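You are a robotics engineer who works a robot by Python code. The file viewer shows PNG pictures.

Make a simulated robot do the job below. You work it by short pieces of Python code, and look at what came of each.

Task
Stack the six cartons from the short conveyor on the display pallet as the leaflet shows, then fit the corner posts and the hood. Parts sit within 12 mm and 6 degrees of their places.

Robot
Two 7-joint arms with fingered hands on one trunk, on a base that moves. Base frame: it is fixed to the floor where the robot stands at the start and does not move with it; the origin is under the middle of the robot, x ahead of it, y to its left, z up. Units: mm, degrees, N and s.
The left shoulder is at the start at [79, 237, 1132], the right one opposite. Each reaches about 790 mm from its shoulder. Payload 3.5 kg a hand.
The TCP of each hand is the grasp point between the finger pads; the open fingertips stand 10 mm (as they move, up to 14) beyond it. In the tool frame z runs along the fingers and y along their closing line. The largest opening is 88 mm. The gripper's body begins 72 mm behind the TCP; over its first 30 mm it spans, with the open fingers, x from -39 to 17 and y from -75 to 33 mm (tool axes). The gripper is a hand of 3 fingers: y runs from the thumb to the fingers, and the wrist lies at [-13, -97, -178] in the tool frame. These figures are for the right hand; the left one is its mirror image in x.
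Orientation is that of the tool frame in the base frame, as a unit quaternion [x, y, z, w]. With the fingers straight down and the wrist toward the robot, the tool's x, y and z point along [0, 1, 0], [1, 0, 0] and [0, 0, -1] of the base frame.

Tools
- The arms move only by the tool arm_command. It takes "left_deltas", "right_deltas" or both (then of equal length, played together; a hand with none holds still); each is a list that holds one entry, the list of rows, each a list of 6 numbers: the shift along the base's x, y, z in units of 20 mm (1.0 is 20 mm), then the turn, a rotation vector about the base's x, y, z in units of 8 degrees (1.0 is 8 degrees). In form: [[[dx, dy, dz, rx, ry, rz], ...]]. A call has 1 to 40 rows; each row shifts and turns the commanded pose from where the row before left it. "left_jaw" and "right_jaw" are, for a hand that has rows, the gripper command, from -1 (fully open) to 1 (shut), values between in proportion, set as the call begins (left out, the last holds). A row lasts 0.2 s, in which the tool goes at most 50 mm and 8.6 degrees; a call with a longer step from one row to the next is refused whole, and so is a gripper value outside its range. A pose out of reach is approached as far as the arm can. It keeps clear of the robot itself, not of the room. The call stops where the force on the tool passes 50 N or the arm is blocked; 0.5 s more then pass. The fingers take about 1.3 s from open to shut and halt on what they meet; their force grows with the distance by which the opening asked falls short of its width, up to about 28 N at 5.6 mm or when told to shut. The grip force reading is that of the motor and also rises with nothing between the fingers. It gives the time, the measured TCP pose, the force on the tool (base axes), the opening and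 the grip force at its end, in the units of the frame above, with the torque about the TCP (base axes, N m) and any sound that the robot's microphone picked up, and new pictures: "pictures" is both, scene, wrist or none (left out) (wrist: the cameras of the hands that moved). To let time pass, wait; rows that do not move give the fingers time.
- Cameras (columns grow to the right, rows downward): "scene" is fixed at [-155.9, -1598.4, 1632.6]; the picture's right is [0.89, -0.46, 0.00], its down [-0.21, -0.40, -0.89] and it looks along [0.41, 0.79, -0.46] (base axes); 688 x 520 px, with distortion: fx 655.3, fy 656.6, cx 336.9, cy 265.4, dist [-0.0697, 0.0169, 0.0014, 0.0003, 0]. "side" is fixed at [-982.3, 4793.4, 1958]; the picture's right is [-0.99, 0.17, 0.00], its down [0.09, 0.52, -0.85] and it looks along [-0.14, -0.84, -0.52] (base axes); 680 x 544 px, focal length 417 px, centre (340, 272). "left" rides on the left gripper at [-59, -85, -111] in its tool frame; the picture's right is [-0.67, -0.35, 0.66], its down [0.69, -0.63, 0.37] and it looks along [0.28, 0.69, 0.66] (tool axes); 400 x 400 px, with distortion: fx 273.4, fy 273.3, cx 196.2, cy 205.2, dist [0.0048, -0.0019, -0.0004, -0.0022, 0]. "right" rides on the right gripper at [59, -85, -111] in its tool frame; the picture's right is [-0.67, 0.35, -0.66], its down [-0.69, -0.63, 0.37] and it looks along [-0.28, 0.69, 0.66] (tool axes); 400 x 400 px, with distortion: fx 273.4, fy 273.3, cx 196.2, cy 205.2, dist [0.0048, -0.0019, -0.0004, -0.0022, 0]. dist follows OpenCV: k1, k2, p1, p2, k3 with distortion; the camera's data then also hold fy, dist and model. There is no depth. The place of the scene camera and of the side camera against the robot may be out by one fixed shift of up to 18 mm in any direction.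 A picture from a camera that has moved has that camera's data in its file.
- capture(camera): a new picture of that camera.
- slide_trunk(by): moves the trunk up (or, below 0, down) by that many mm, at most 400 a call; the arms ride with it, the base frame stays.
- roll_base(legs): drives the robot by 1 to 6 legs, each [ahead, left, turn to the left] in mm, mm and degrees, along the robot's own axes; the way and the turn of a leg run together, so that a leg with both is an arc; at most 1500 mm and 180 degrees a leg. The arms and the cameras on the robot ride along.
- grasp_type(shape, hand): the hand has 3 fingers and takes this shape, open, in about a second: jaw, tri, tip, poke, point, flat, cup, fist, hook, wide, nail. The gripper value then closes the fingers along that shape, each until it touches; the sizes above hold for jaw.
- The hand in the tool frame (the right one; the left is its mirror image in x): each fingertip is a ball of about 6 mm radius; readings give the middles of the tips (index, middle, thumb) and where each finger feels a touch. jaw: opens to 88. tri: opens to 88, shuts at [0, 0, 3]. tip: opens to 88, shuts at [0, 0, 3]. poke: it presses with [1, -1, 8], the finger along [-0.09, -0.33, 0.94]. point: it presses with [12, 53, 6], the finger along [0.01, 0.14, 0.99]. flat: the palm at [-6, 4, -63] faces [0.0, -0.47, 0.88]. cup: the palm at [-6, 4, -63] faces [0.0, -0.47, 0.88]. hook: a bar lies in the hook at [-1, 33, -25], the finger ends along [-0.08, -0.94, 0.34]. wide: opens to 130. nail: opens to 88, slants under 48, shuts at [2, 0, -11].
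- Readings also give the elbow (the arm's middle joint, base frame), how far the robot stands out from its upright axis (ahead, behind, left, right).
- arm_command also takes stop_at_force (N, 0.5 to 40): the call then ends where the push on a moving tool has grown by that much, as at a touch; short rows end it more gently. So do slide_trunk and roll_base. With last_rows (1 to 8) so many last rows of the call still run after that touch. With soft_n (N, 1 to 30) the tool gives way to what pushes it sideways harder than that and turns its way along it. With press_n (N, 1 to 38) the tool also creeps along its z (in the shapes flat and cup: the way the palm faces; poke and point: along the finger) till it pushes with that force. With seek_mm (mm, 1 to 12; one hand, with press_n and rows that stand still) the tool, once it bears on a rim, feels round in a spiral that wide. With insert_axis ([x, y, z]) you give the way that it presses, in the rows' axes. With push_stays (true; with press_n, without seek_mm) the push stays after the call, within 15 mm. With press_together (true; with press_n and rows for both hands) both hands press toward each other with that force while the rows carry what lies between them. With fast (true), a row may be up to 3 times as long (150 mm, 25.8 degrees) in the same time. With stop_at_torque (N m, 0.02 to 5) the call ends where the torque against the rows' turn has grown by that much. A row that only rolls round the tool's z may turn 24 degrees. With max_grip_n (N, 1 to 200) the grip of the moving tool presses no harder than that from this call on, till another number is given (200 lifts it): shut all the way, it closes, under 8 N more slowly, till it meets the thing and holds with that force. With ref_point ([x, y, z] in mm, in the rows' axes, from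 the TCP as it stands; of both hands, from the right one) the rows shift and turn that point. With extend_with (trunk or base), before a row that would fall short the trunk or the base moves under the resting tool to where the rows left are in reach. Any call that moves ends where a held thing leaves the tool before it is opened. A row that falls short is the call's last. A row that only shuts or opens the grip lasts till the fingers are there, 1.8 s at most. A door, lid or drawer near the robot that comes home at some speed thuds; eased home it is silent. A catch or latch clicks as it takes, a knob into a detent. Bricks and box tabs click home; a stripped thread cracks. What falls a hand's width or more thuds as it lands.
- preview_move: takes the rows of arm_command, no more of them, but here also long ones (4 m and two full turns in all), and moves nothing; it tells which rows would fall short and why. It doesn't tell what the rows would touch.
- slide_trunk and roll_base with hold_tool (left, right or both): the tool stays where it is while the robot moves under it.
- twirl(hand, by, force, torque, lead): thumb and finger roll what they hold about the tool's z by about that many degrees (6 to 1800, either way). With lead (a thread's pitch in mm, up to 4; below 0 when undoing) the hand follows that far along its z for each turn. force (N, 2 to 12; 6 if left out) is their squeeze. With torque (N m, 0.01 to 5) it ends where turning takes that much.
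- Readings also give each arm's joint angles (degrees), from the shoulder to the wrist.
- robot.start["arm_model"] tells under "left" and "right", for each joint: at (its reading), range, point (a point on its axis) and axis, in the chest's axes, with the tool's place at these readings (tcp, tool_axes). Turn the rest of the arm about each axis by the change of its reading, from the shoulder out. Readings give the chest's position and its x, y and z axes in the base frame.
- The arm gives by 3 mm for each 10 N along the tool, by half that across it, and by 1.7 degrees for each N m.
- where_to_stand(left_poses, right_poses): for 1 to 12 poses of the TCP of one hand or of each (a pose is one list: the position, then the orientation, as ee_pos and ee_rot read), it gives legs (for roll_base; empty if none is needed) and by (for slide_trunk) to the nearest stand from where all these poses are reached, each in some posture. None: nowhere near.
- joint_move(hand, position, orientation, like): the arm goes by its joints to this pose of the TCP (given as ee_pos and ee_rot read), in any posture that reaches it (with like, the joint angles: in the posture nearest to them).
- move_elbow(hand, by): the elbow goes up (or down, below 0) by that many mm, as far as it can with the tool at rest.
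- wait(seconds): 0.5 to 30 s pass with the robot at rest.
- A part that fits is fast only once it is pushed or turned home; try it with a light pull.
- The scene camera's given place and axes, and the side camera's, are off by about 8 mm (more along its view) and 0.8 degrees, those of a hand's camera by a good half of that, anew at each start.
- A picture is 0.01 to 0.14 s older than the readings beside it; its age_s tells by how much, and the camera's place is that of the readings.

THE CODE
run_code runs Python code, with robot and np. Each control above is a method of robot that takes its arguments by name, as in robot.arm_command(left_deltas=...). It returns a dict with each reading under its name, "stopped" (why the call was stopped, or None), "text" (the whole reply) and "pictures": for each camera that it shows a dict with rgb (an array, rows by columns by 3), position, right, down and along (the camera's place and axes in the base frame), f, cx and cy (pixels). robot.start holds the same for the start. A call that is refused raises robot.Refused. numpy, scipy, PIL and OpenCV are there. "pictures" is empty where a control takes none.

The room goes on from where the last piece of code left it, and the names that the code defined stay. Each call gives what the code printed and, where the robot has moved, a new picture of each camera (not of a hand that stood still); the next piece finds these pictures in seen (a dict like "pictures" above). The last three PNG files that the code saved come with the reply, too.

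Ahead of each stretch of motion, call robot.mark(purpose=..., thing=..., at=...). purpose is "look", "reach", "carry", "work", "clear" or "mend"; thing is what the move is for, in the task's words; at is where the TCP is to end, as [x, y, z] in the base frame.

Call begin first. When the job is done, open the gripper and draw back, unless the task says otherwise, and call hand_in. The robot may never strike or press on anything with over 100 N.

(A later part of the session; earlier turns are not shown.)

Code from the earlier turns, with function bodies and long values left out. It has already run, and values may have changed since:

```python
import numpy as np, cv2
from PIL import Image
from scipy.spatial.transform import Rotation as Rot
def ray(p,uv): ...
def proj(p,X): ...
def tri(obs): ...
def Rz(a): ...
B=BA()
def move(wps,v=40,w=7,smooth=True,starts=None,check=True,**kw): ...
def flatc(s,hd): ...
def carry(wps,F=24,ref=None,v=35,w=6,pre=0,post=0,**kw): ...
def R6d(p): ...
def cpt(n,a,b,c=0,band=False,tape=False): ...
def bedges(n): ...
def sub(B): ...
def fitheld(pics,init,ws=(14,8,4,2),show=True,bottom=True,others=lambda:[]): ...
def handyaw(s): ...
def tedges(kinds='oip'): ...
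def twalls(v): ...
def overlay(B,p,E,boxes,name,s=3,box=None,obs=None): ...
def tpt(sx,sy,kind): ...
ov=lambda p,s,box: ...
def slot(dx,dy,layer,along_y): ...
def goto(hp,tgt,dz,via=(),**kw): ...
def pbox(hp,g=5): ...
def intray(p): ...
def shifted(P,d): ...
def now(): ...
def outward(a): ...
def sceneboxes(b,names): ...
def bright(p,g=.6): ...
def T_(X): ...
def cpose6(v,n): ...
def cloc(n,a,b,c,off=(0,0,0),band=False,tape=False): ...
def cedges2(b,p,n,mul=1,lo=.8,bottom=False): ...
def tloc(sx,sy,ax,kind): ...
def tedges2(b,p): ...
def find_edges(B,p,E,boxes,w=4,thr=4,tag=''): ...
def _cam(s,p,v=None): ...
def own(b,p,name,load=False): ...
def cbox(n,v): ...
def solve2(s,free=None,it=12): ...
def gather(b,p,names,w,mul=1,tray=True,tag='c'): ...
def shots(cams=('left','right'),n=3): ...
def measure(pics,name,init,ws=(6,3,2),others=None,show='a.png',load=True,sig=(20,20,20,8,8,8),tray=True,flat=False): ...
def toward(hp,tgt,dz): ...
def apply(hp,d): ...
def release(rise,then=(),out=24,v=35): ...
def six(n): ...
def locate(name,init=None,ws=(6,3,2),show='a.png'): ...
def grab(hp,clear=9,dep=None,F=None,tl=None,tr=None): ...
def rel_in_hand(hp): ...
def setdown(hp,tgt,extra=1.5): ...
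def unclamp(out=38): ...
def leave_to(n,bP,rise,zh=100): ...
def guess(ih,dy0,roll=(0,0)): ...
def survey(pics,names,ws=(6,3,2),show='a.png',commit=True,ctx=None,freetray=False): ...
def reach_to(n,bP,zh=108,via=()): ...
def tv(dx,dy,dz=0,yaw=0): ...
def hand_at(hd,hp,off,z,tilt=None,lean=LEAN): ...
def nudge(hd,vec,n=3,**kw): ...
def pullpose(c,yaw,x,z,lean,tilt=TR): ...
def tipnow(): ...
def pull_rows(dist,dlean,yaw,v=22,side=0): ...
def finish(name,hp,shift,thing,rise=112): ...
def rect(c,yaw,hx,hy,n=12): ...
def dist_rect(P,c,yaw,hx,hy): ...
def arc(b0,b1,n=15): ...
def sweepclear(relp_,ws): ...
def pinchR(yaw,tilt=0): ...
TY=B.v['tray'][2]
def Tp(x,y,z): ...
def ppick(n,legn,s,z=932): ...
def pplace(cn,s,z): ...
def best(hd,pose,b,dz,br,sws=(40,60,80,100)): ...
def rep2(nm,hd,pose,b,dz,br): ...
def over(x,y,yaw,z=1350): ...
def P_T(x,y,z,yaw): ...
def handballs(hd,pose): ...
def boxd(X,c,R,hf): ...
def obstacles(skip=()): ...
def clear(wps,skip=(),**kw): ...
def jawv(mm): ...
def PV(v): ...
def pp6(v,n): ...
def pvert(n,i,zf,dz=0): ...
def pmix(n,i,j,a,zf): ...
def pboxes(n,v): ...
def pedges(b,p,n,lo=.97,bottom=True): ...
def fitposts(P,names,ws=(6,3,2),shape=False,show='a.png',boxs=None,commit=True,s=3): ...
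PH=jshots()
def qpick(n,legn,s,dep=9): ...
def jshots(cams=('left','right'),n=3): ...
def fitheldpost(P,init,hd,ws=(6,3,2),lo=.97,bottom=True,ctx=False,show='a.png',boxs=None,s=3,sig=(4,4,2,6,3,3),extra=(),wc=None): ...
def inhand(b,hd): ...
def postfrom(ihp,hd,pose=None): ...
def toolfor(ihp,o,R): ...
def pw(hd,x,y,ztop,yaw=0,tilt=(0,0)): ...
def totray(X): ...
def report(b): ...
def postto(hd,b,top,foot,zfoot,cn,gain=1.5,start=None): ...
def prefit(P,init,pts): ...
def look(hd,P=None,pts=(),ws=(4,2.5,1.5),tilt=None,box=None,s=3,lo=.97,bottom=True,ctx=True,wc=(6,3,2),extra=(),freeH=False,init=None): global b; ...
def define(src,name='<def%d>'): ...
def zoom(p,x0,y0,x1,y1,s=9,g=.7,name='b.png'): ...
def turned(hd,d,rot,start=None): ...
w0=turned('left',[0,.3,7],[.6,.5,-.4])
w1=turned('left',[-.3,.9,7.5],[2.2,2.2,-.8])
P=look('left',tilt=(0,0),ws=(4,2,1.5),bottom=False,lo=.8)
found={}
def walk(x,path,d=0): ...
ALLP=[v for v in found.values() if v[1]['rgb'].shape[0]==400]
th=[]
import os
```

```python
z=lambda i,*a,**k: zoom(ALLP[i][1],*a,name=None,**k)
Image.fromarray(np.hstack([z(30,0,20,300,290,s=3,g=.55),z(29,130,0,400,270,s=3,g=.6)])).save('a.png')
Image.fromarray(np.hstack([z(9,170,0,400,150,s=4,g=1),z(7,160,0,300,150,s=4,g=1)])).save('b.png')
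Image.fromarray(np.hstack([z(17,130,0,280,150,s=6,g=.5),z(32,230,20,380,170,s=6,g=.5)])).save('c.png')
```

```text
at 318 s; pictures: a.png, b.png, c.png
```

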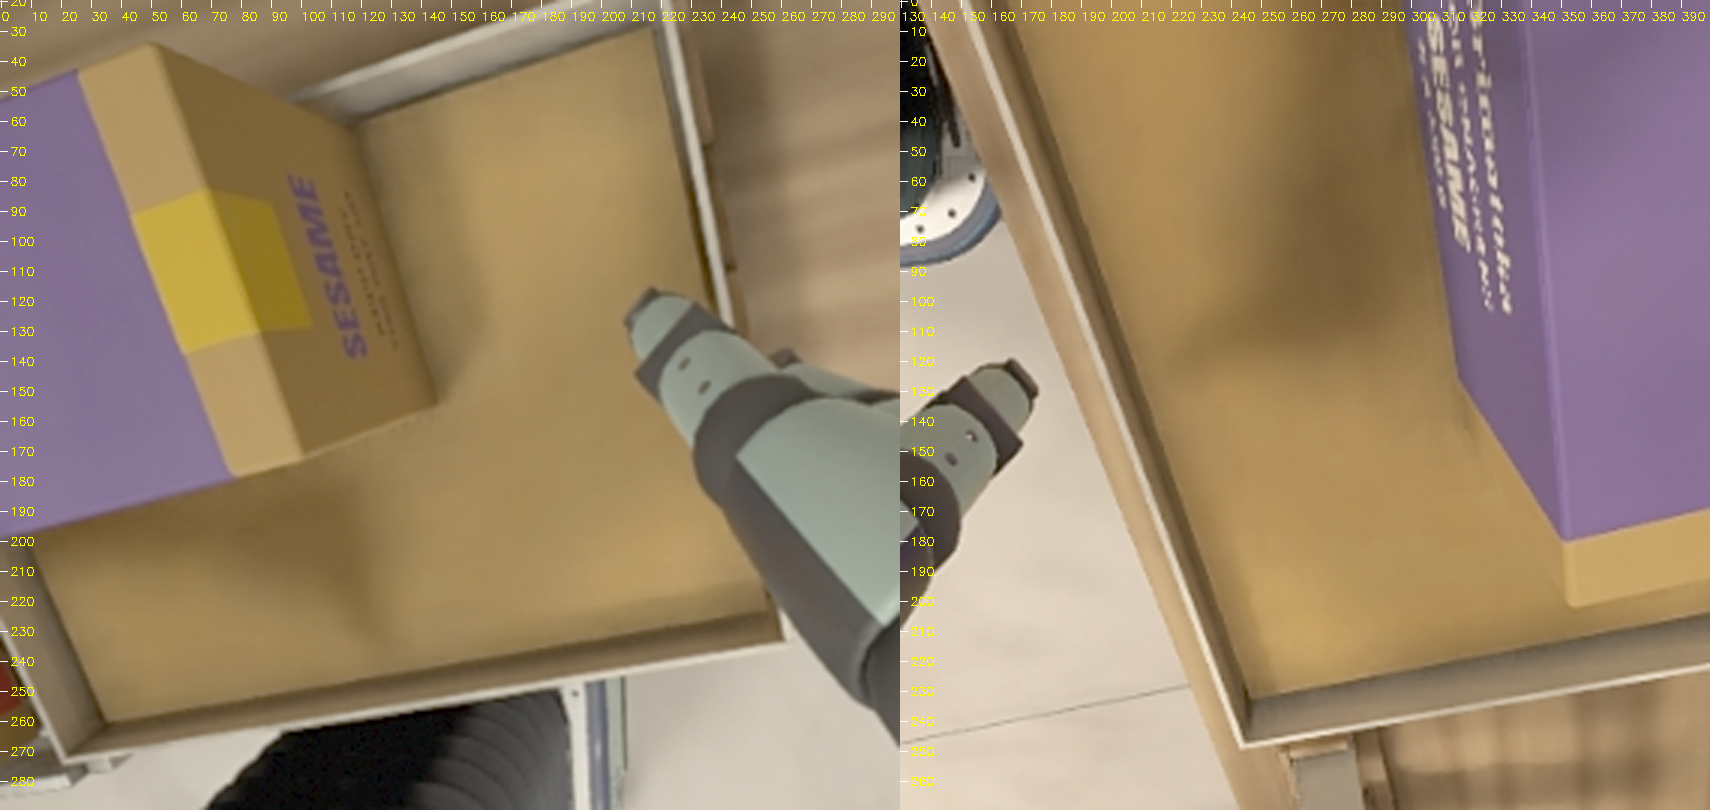

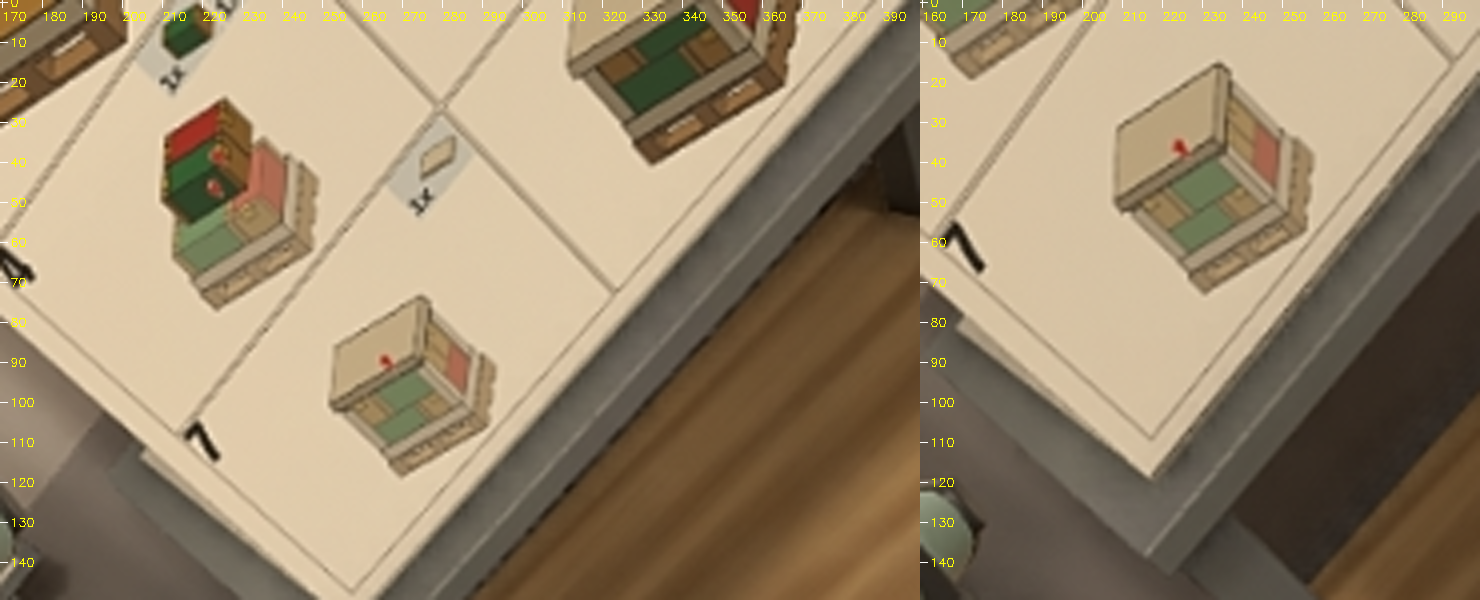

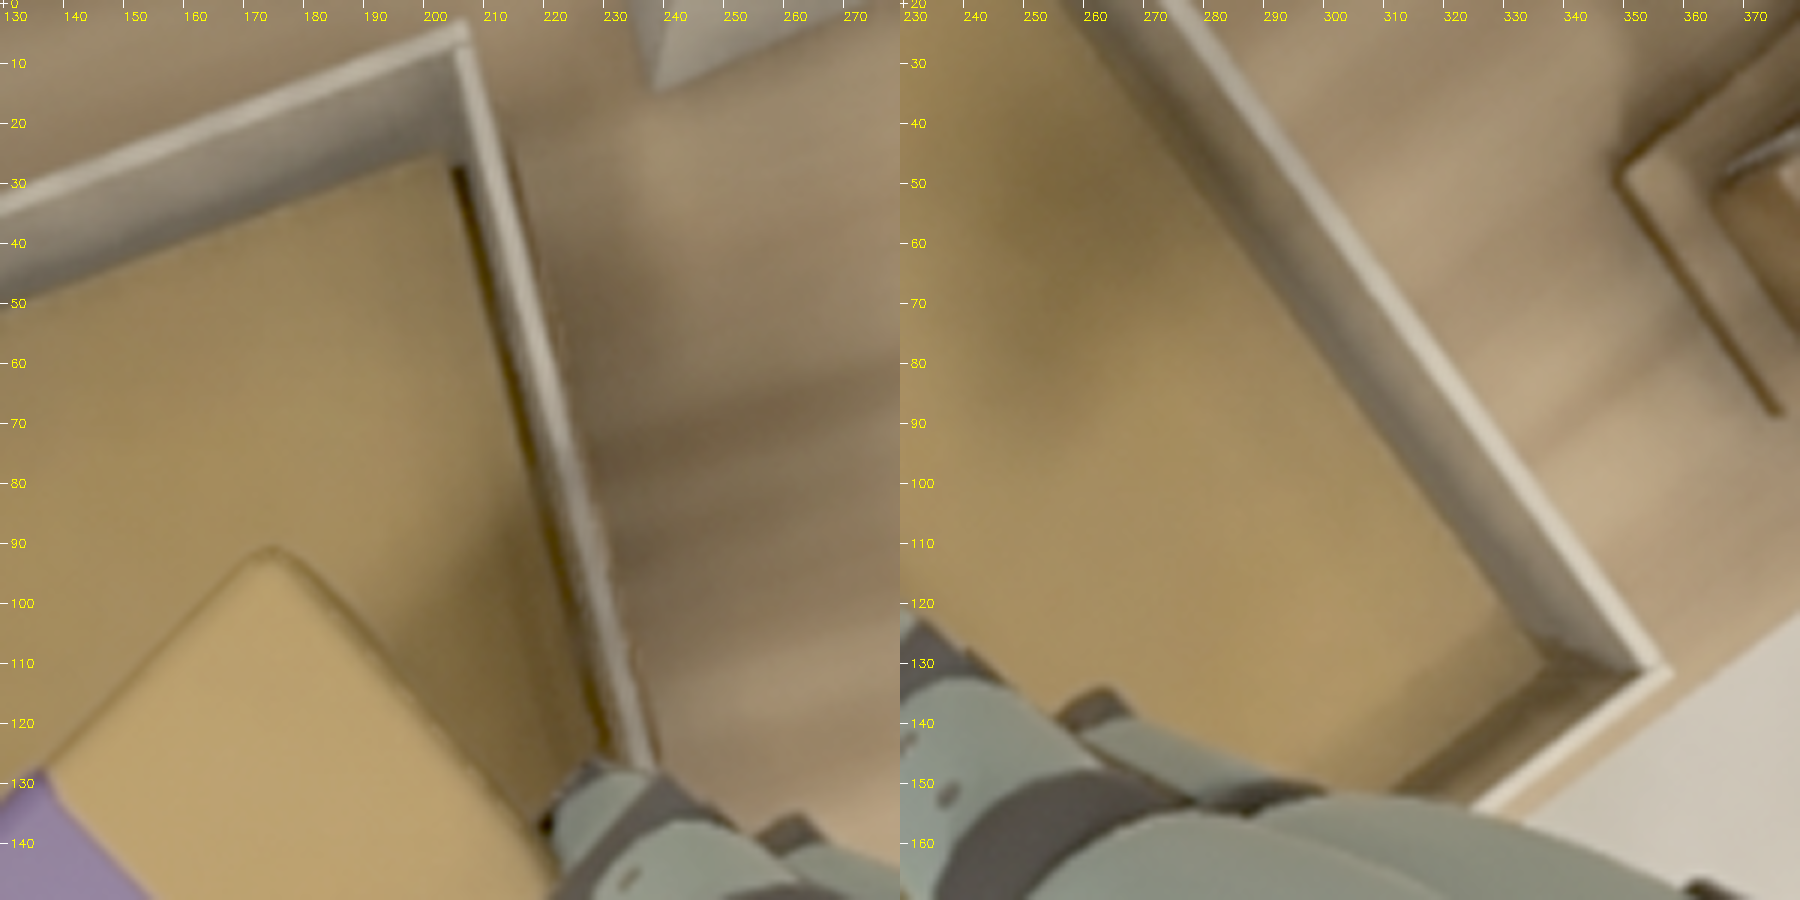

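```python
p=ALLP[17][1]; print({k:(v if k in('own','base','cam') else None) for k,v in p.items()})
bb=sub(B); p['own']='o_x17'; bb.par('o_x17',np.zeros(6),[3,3,3,.4,.4,.4])
cam=bb.cam(p); print('cam in tray',totray(cam['position']).round(1))
def onplane(cam,uv,ax,val):
    o=totray(cam['position']); d=Rz(-TY)@ray(cam,uv); return (o+d*(val-o[ax])/d[ax]).round(1)
print('rim inner corner z=774.3',onplane(cam,(205.2,7),2,774.3))
print('rim outer corner',onplane(cam,(207.2,2.5),2,774.3))
x_in=onplane(cam,(205.2,7),2,774.3)[0]
print('floor at back wall',onplane(cam,(205.7,27.2),0,x_in))
print('pad corner',onplane(cam,(203.3,24),2,745.2), onplane(cam,(203.3,24),0,x_in))
print('pad back edge',onplane(cam,(165,38),2,745.2), onplane(cam,(165,38),0,x_in))
_=zoom(p,185,0,235,60,s=16,g=.5)
```

```text
{'position': None, 'right': None, 'down': None, 'along': None, 'f': None, 'cx': None, 'cy': None, 'fy': None, 'dist': None, 'model': None, 'age_s': None, 'rgb': None, 'cam': 'right', 'base': None, 'base_xy': None, 'boxes': None, '_f': None, 'own': 'o_13', '_R': None}
cam in tray [  -7.1 -183.3 1145.9]
rim inner corner z=774.3 [ 139.9 -203.3  774.3]
rim outer corner [ 143.6 -206.9  774.3]
floor at back wall [ 139.9 -200.5  714.2]
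pad corner [ 133.8 -197.3  745.2] [ 139.9 -197.9  727.9]
pad back edge [ 133.8 -144.5  745.2] [ 139.9 -142.8  728. ]
at 318 s; pictures: b.png
```

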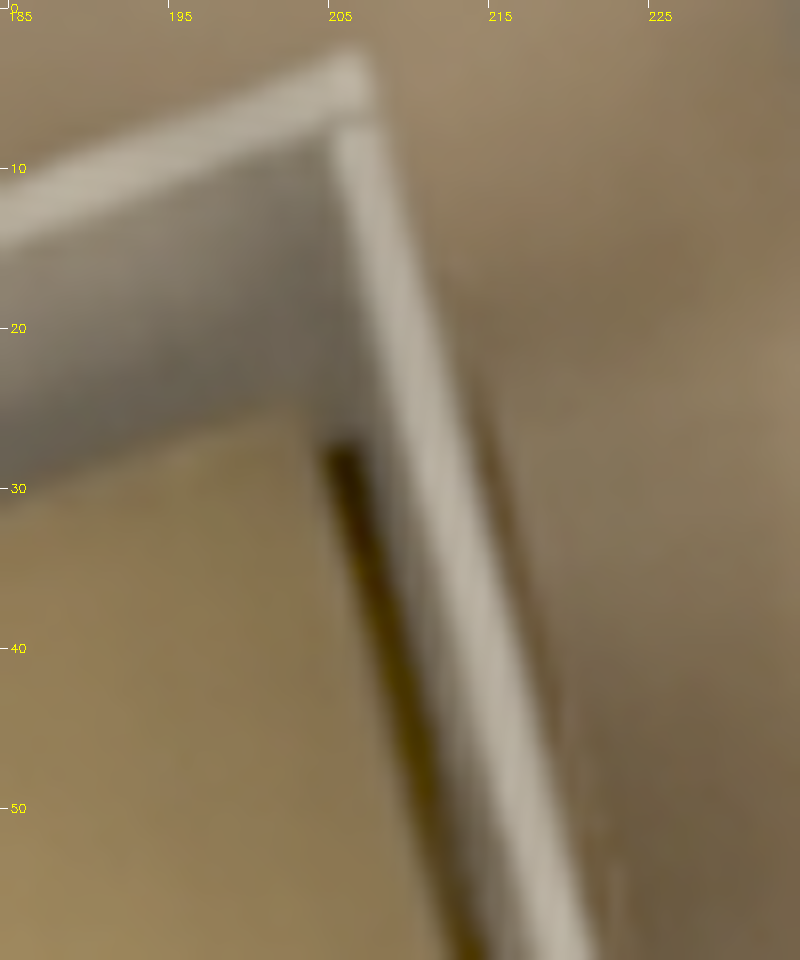

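```python
robot.mark(purpose='work',thing='corner post',at=(now()['left'][0]+[0,0,-6]).round().tolist())
move([turned('left',[-.5,0,6],[0,0,-1.3])],v=4,w=1.)
P=jshots(('left',),n=8); P=look('left',P,ws=(3,2,1.5),bottom=False,lo=.85)
_=zoom(P[0],300,250,400,370)
```

```text
t 319.3 stopped: None base [-33.6, -319.9, -11.1] chest [-58.0, -310.5, 1331.8]
  l [368.2, 88.8, 1050.5] F [-0.2, -0.7, -0.3] T [-0.04, 0.01, 0.0] q [-2, 77, -3, 86, -94, 101, 61] elb [107, 200, 1259]
  r [410.4, -631.1, 989.1] F [-0.8, -0.1, -0.3] T [0.0, 0.0, 0.02] q [40, 56, -53, 102, 58, -63, 59] elb [72, -801, 1212]
  | left_touch: [[-5.1, 0.8, 3.4], [9.1, -0.2, 3.1], [-0.4, -3.3, 2.4]]
  | left joints allow a turn about the tool's z of: [270.0, -90.0]
   err l [-0.9  0.4  0.6] [-0.4 -0.   0.2]
in hand: tcp in post [27.2 -2.9 -9.9] rot [-95.94   4.05  -2.95] (111, 0.23, 0.0) [ 44.4   3.7 314. ]
cam [-1.7  1.9  1.5 -0.2  0.  -0. ] (143, 0.38, 0.0) world-reading [ 2.5 -0.9 -0.4]
 TRAY top [-139.1  203.5 1059.7] foot [-136.4  202.3  745.7] footS [-92.  202.5 746.1] footF [-136.2  157.9  745.9] yaw 0.27
at 319 s; pictures: scene, left, side, a.png, b.png
```

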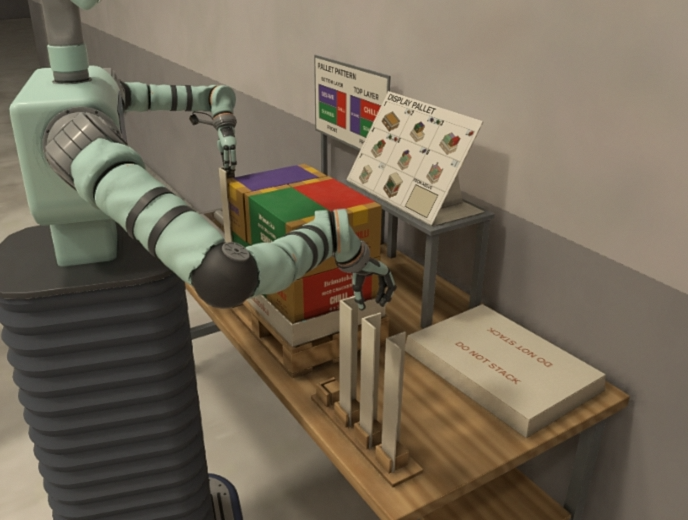

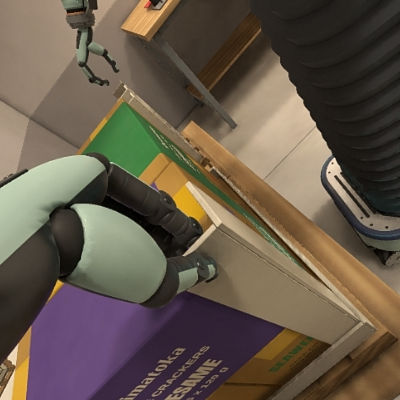

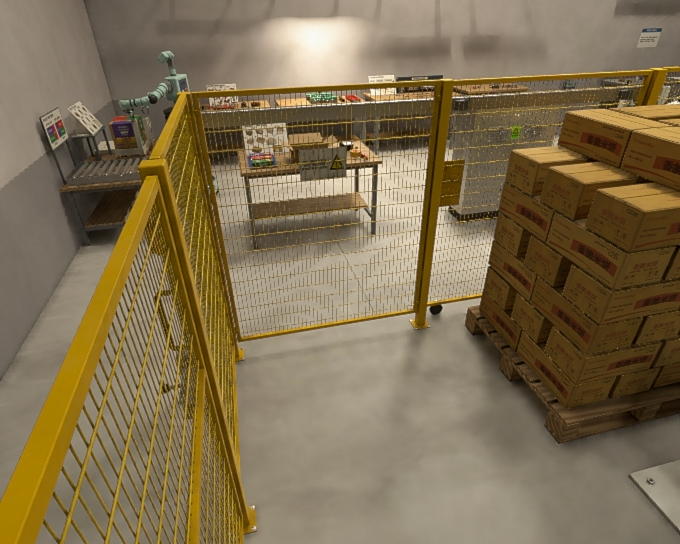

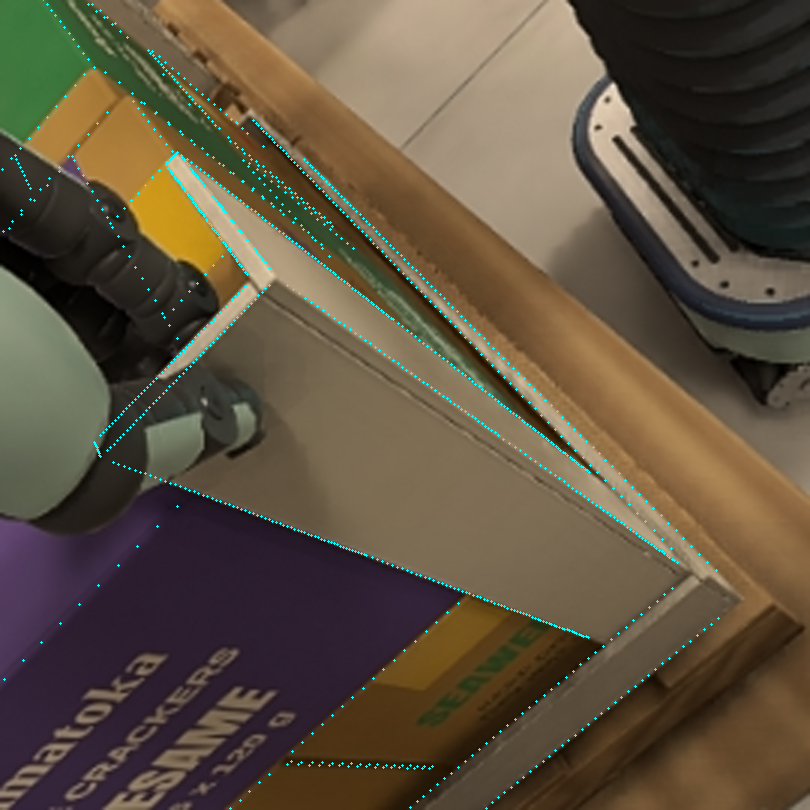

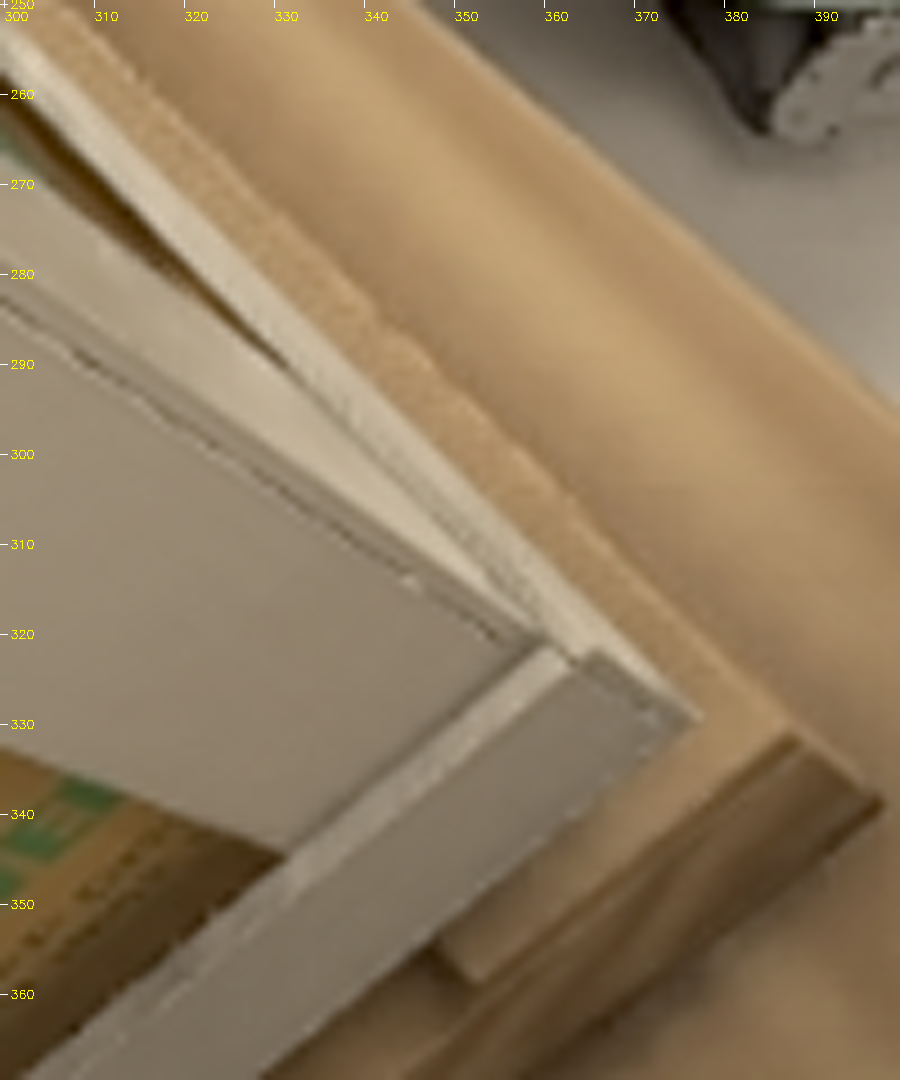

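```python
move([turned('left',[.8,-.3,-13],[.2,.5,-.3])],v=2.6,w=1.,smooth=False,stop_at_force=3)
P=jshots(('left',),n=6); P=look('left',P,ws=(3,2,1.5),bottom=False,lo=.8)
_=zoom(P[0],300,250,400,370)
```

```text
t 320.8 stopped: stopped in row 5 (left hand): the force on the tool changed by as much as was asked; the commanded pose now lies on the row's line, as far along as the tool got base [-33.6, -319.9, -11.1] chest [-58.0, -310.4, 1331.8]
  l [367.7, 89.4, 1044.7] F [0.3, 0.0, -0.5] T [-0.01, -0.01, -0.02] q [-2, 76, -4, 85, -94, 101, 60] elb [108, 199, 1257]
  r [410.5, -631.0, 989.1] F [0.4, 0.6, 0.6] T [-0.01, 0.04, 0.03] q [40, 56, -53, 102, 58, -63, 59] elb [72, -801, 1212]
  | left_touch: [[-4.8, 1.3, 3.5], [8.9, -0.2, 2.9], [0.3, -3.1, 2.5]]
  | left joints allow a turn about the tool's z of: [270.0, -90.0]
  | stopped in row 5 (left hand): the force on the tool changed by as much as was asked; the commanded pose now lies on the row's line, as far along as the tool got
   err l [-1.3  0.8  7.2] [-0.3 -0.4  0.4]
in hand: tcp in post [25.6 -4.2 -9.4] rot [-96.5    3.97  -2.81] (112, 0.22, 0.0) [ 44.4   3.7 314. ]
cam [-3.   1.1  2.1 -0.2  0.  -0.1] (145, 0.38, 0.0) world-reading [ 3.1 -2.3  0.3]
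 TRAY top [-137.5  203.8 1054.3] foot [-136.   201.5  740.3] footS [-91.6 202.3 740.5] footF [-135.2  157.1  740.6] yaw 0.93
at 321 s; pictures: scene, left, side, a.png, b.png
```

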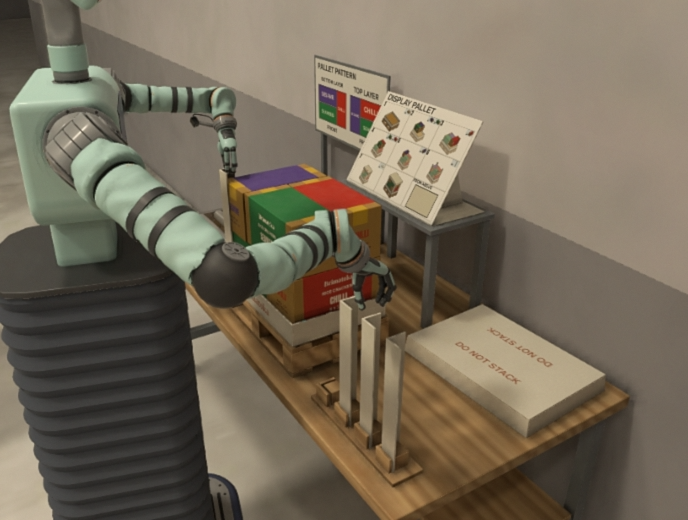

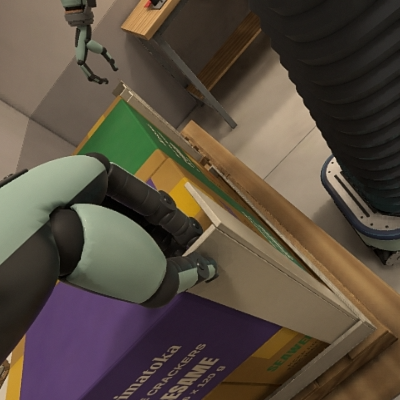

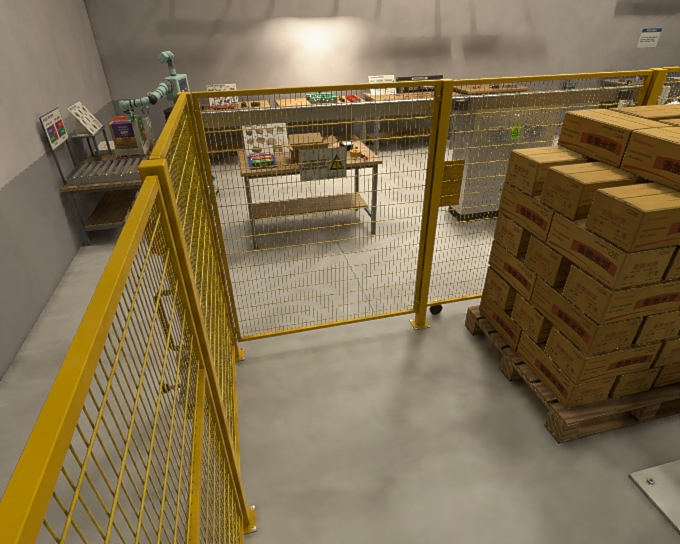

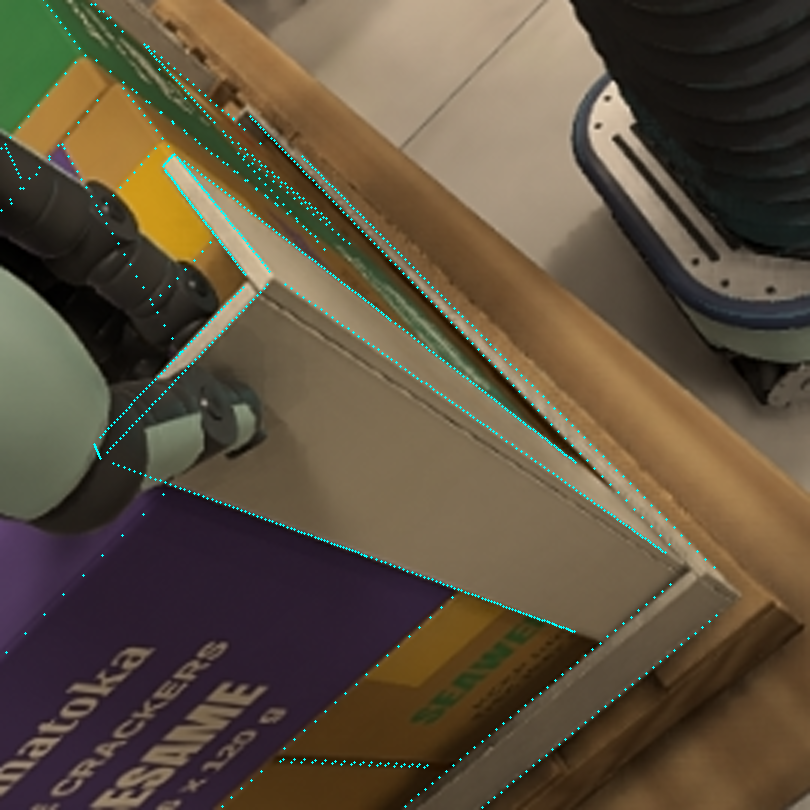

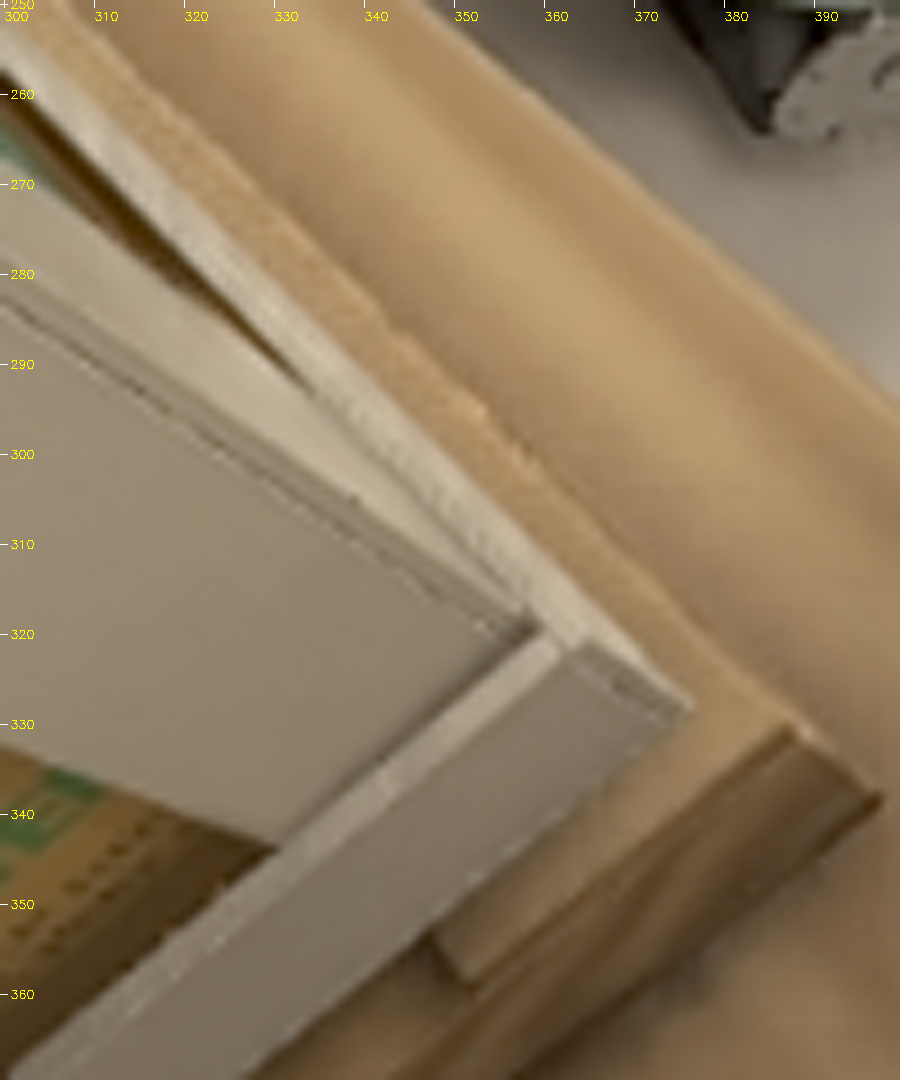

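```python
PR=jshots(('right','scene'),n=8)
Image.fromarray(np.hstack([zoom(PH[0],300,230,400,360,s=7,name=None),zoom(PR[0],0,270,130,400,s=7,name=None)])).save('a.png')
_=zoom(PR[1],300,360,440,500,s=7,name='b.png',g=.9)
_=zoom(ALLP[32][1],330,0,400,100,s=9,name='c.png',g=.7)
```

```text
at 321 s; pictures: a.png, b.png, c.png
```

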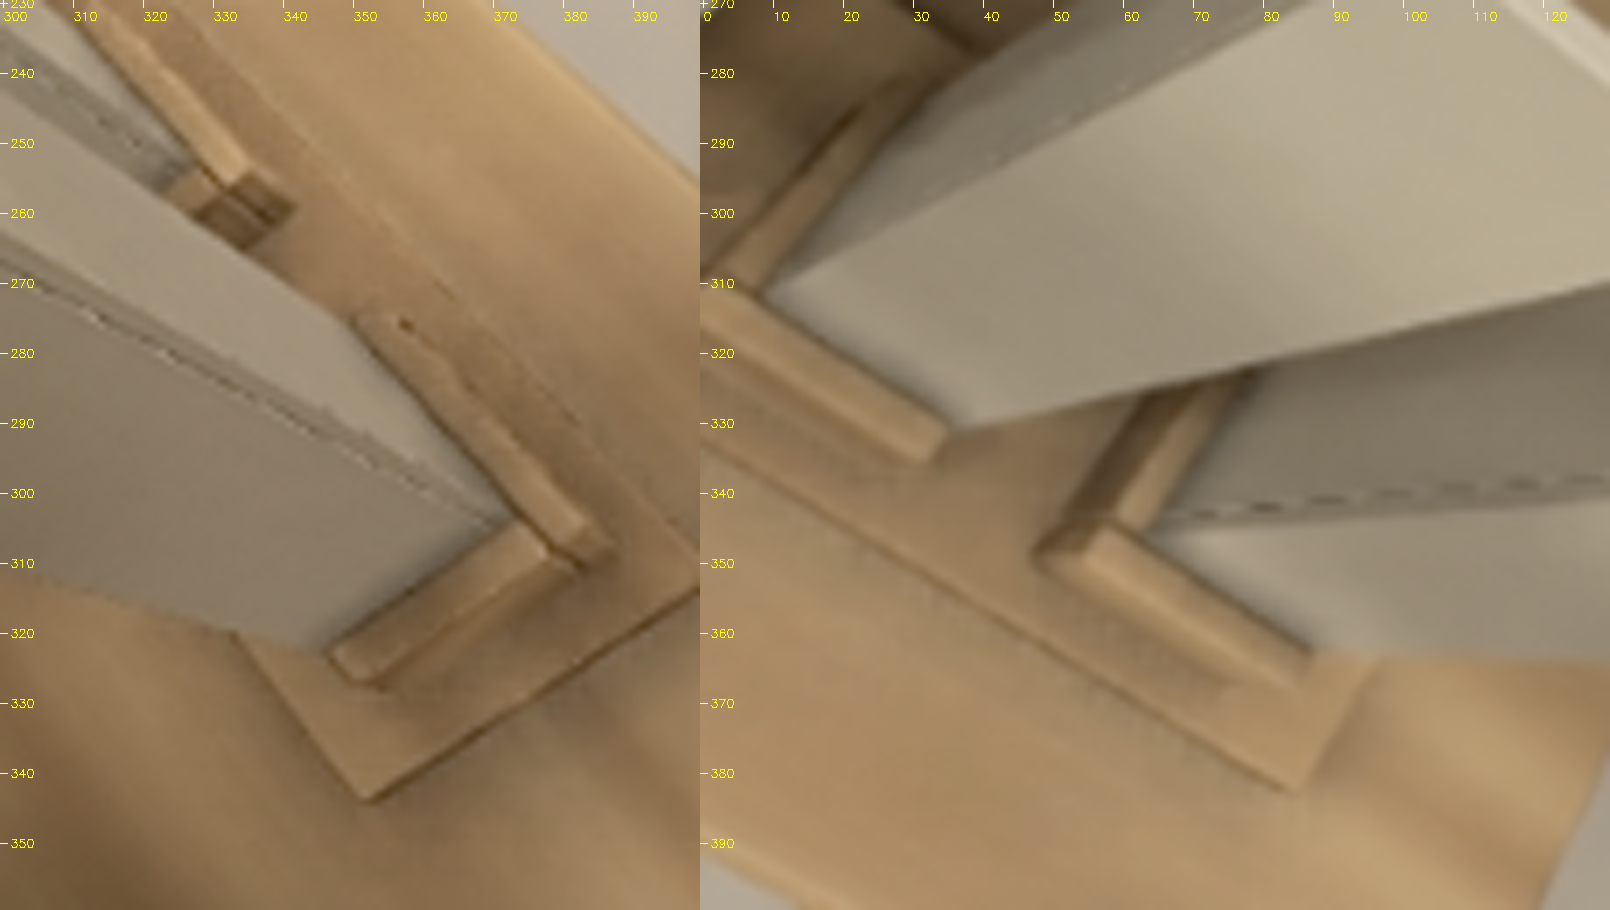

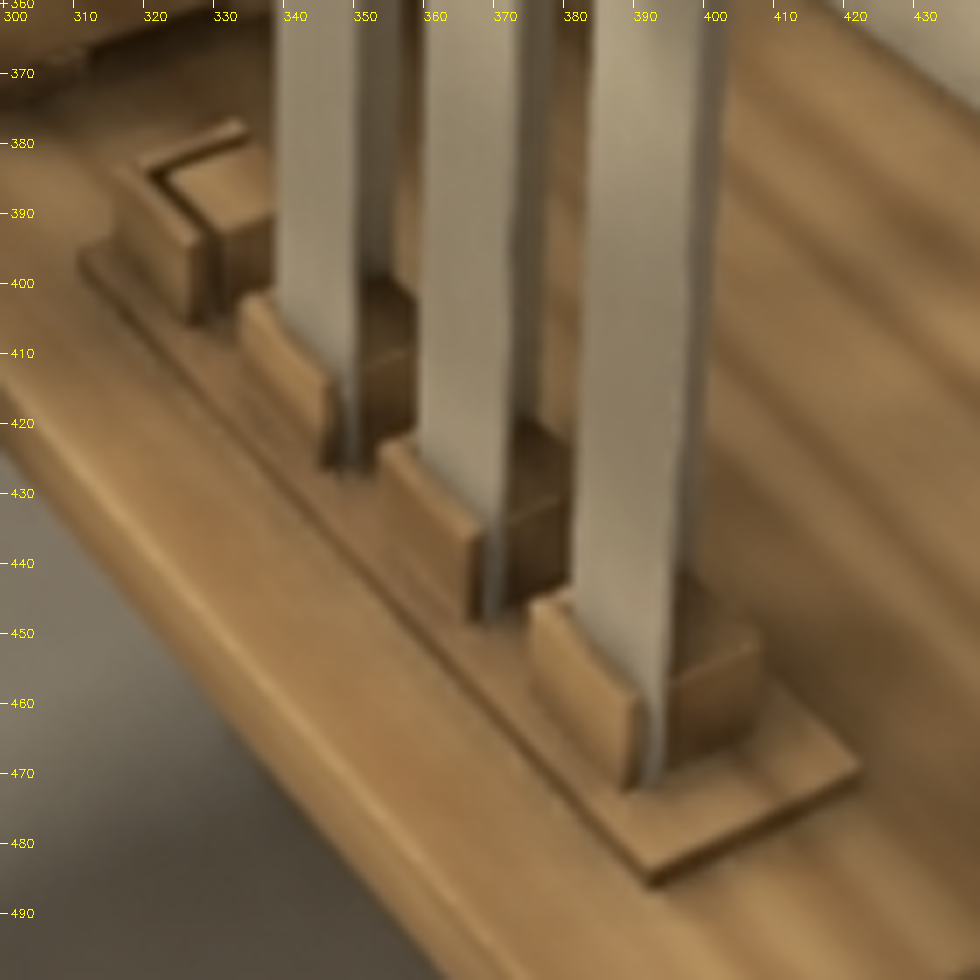

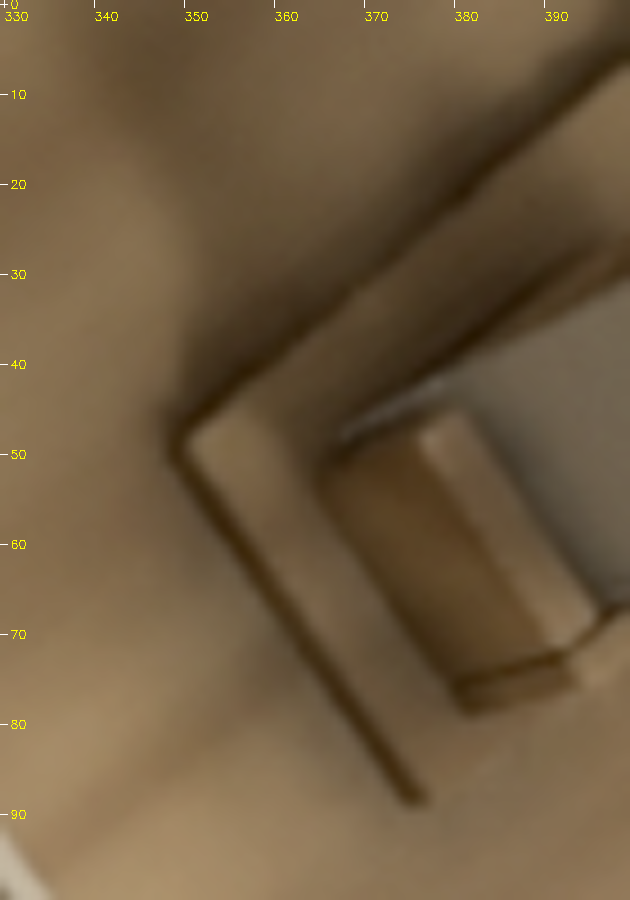

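```python
cam=B.cam(PR[1])
def zon(cam,uv,xy):
    d=ray(cam,uv); o=cam['position']; t=((np.array(xy)-o[:2])@d[:2])/(d[:2]@d[:2]); X=o+t*d; return X[2].round(1),(X[:2]-xy).round(1)
for n,uv in (('q3',(392.3,471.9)),('q2',(369.7,447.6)),('q1',(349.7,425.8))):
    e=(pvert(n,4,0)(B.v)+pvert(n,5,0)(B.v))/2; print(n,'foot',zon(cam,uv,e[:2]),'top px',proj(cam,e).round(1))
e=pvert('q3',5,0)(B.v)
im=overlay(B,PR[1],sum([pedges(B,PR[1],n) for n in ('q1','q2','q3')],[]),sum([pboxes(n,B.v) for n in ('q1','q2','q3')],[]),None,9,(325,285,425,365))
Image.fromarray(np.hstack([im,zoom(PR[1],325,285,425,365,s=9,name=None,g=1)])).save('a.png')
_=zoom(PR[1],190,140,290,320,s=6,name='b.png',g=.9)
# plate corner and the foot of post 0 seen by the hand cameras
p=ALLP[32][1]; c2=B.cam(p); print('post0 S-edge foot',zon(c2,(367,47.8),(pvert('q0',1,0)(B.v))[:2]+[3,0]))
print('plate corner',tri([(B.cam(PH[0]),(351.5,344)),(c2,(350,48.5))]) if True else '')
```

```text
q3 foot (np.float64(629.4), array([ 0.4, -0.3])) top px [[399.1 348.4]]
q2 foot (np.float64(630.3), array([ 0.9, -0.5])) top px [[373.2 327.2]]
q1 foot (np.float64(630.5), array([ 1.9, -1. ])) top px [[350.3 308.4]]
post0 S-edge foot (np.float64(633.8), array([-0.7,  0.1]))
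plate corner (array([ 451.3, -419. ,  627.2]), [array([-1.4, -0.4]), array([-0.4,  1.2])])
at 321 s; pictures: a.png, b.png
```

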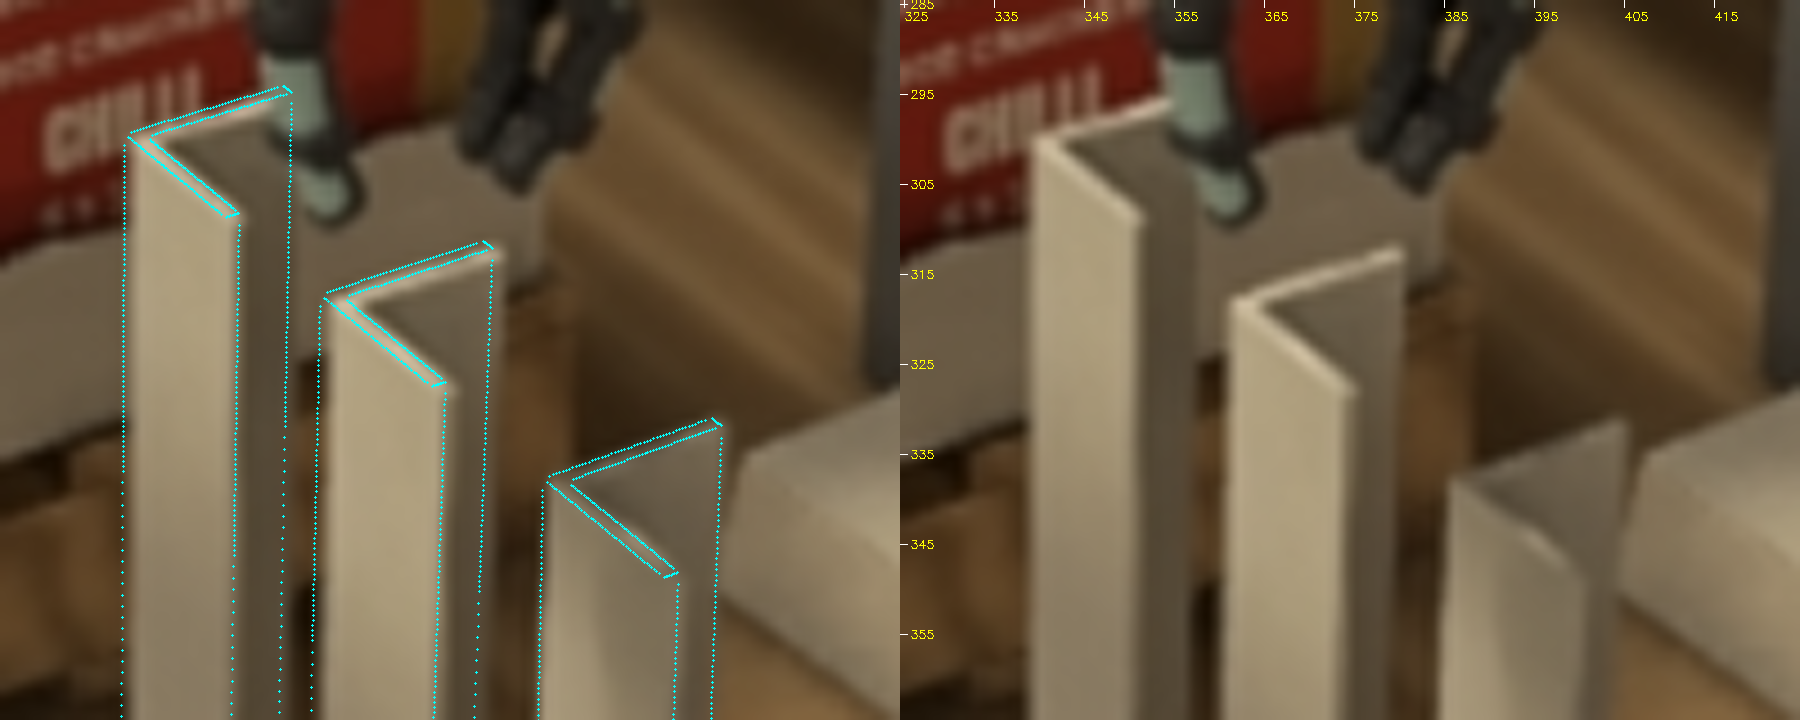

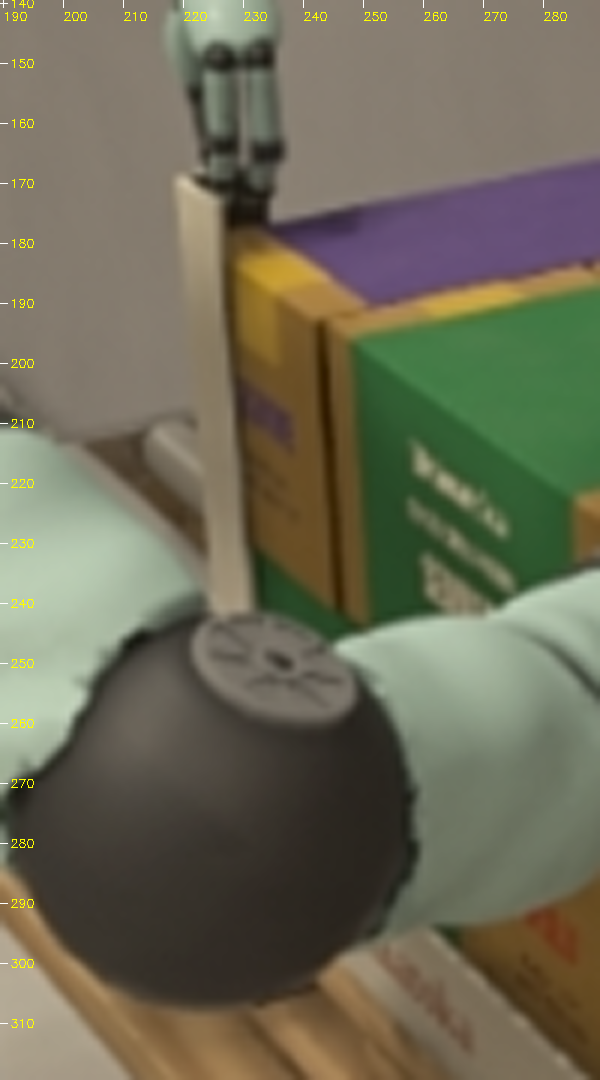

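```python
B.par('pst',[44.4,3.7,312.])
r=nudge('left',[0,0,-7],n=7,stop_at_force=12)
print(r['left_fingertips'],r['left_opening'])
P=jshots(('left',),n=6); P=look('left',P,ws=(3,2,1.5),bottom=False,lo=.8)
_=zoom(P[0],300,250,400,370)
```

```text
t 322.7 stopped: stopped in row 7 (left hand): the force on the tool changed by as much as was asked; the commanded pose now lies on the row's line, as far along as the tool got base [-33.6, -319.9, -11.1] chest [-56.4, -310.5, 1331.6]
  l [368.0, 88.6, 1042.0] F [-0.2, 0.8, -0.7] T [-0.01, -0.04, -0.02] q [-1, 76, -4, 84, -94, 101, 60] elb [108, 199, 1259]
  r [411.6, -632.1, 988.6] F [0.0, -0.1, -0.7] T [-0.05, 0.02, 0.01] q [40, 56, -53, 102, 58, -63, 59] elb [72, -801, 1212]
  | left_touch: [[-5.3, 0.9, 1.6], [8.5, -0.5, 2.2], [-0.1, -3.3, 2.2]]
  | left joints allow a turn about the tool's z of: [270.0, -90.0]
  | stopped in row 7 (left hand): the force on the tool changed by as much as was asked; the commanded pose now lies on the row's line, as far along as the tool got
[[-4.7, 3.6, 2.2], [9.3, 2.4, 2.9], [-0.5, -7.9, 1.9]] 0.2
in hand: tcp in post [24.1 -2.5 -8.9] rot [-95.31   4.25  -2.94] (109, 0.13, 0.0) [ 44.4   3.7 312. ]
cam [-1.4  1.5  1.3 -0.2 -0.1  0. ] (137, 0.37, 0.0) world-reading [ 1.8 -0.7 -0.6]
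 TRAY top [-136.8  203.8 1050.1] foot [-136.6  203.8  738.1] footS [-92.2 203.  738.2] footF [-137.3  159.4  738.1] yaw -0.92
at 323 s; pictures: scene, side, a.png, b.png
```

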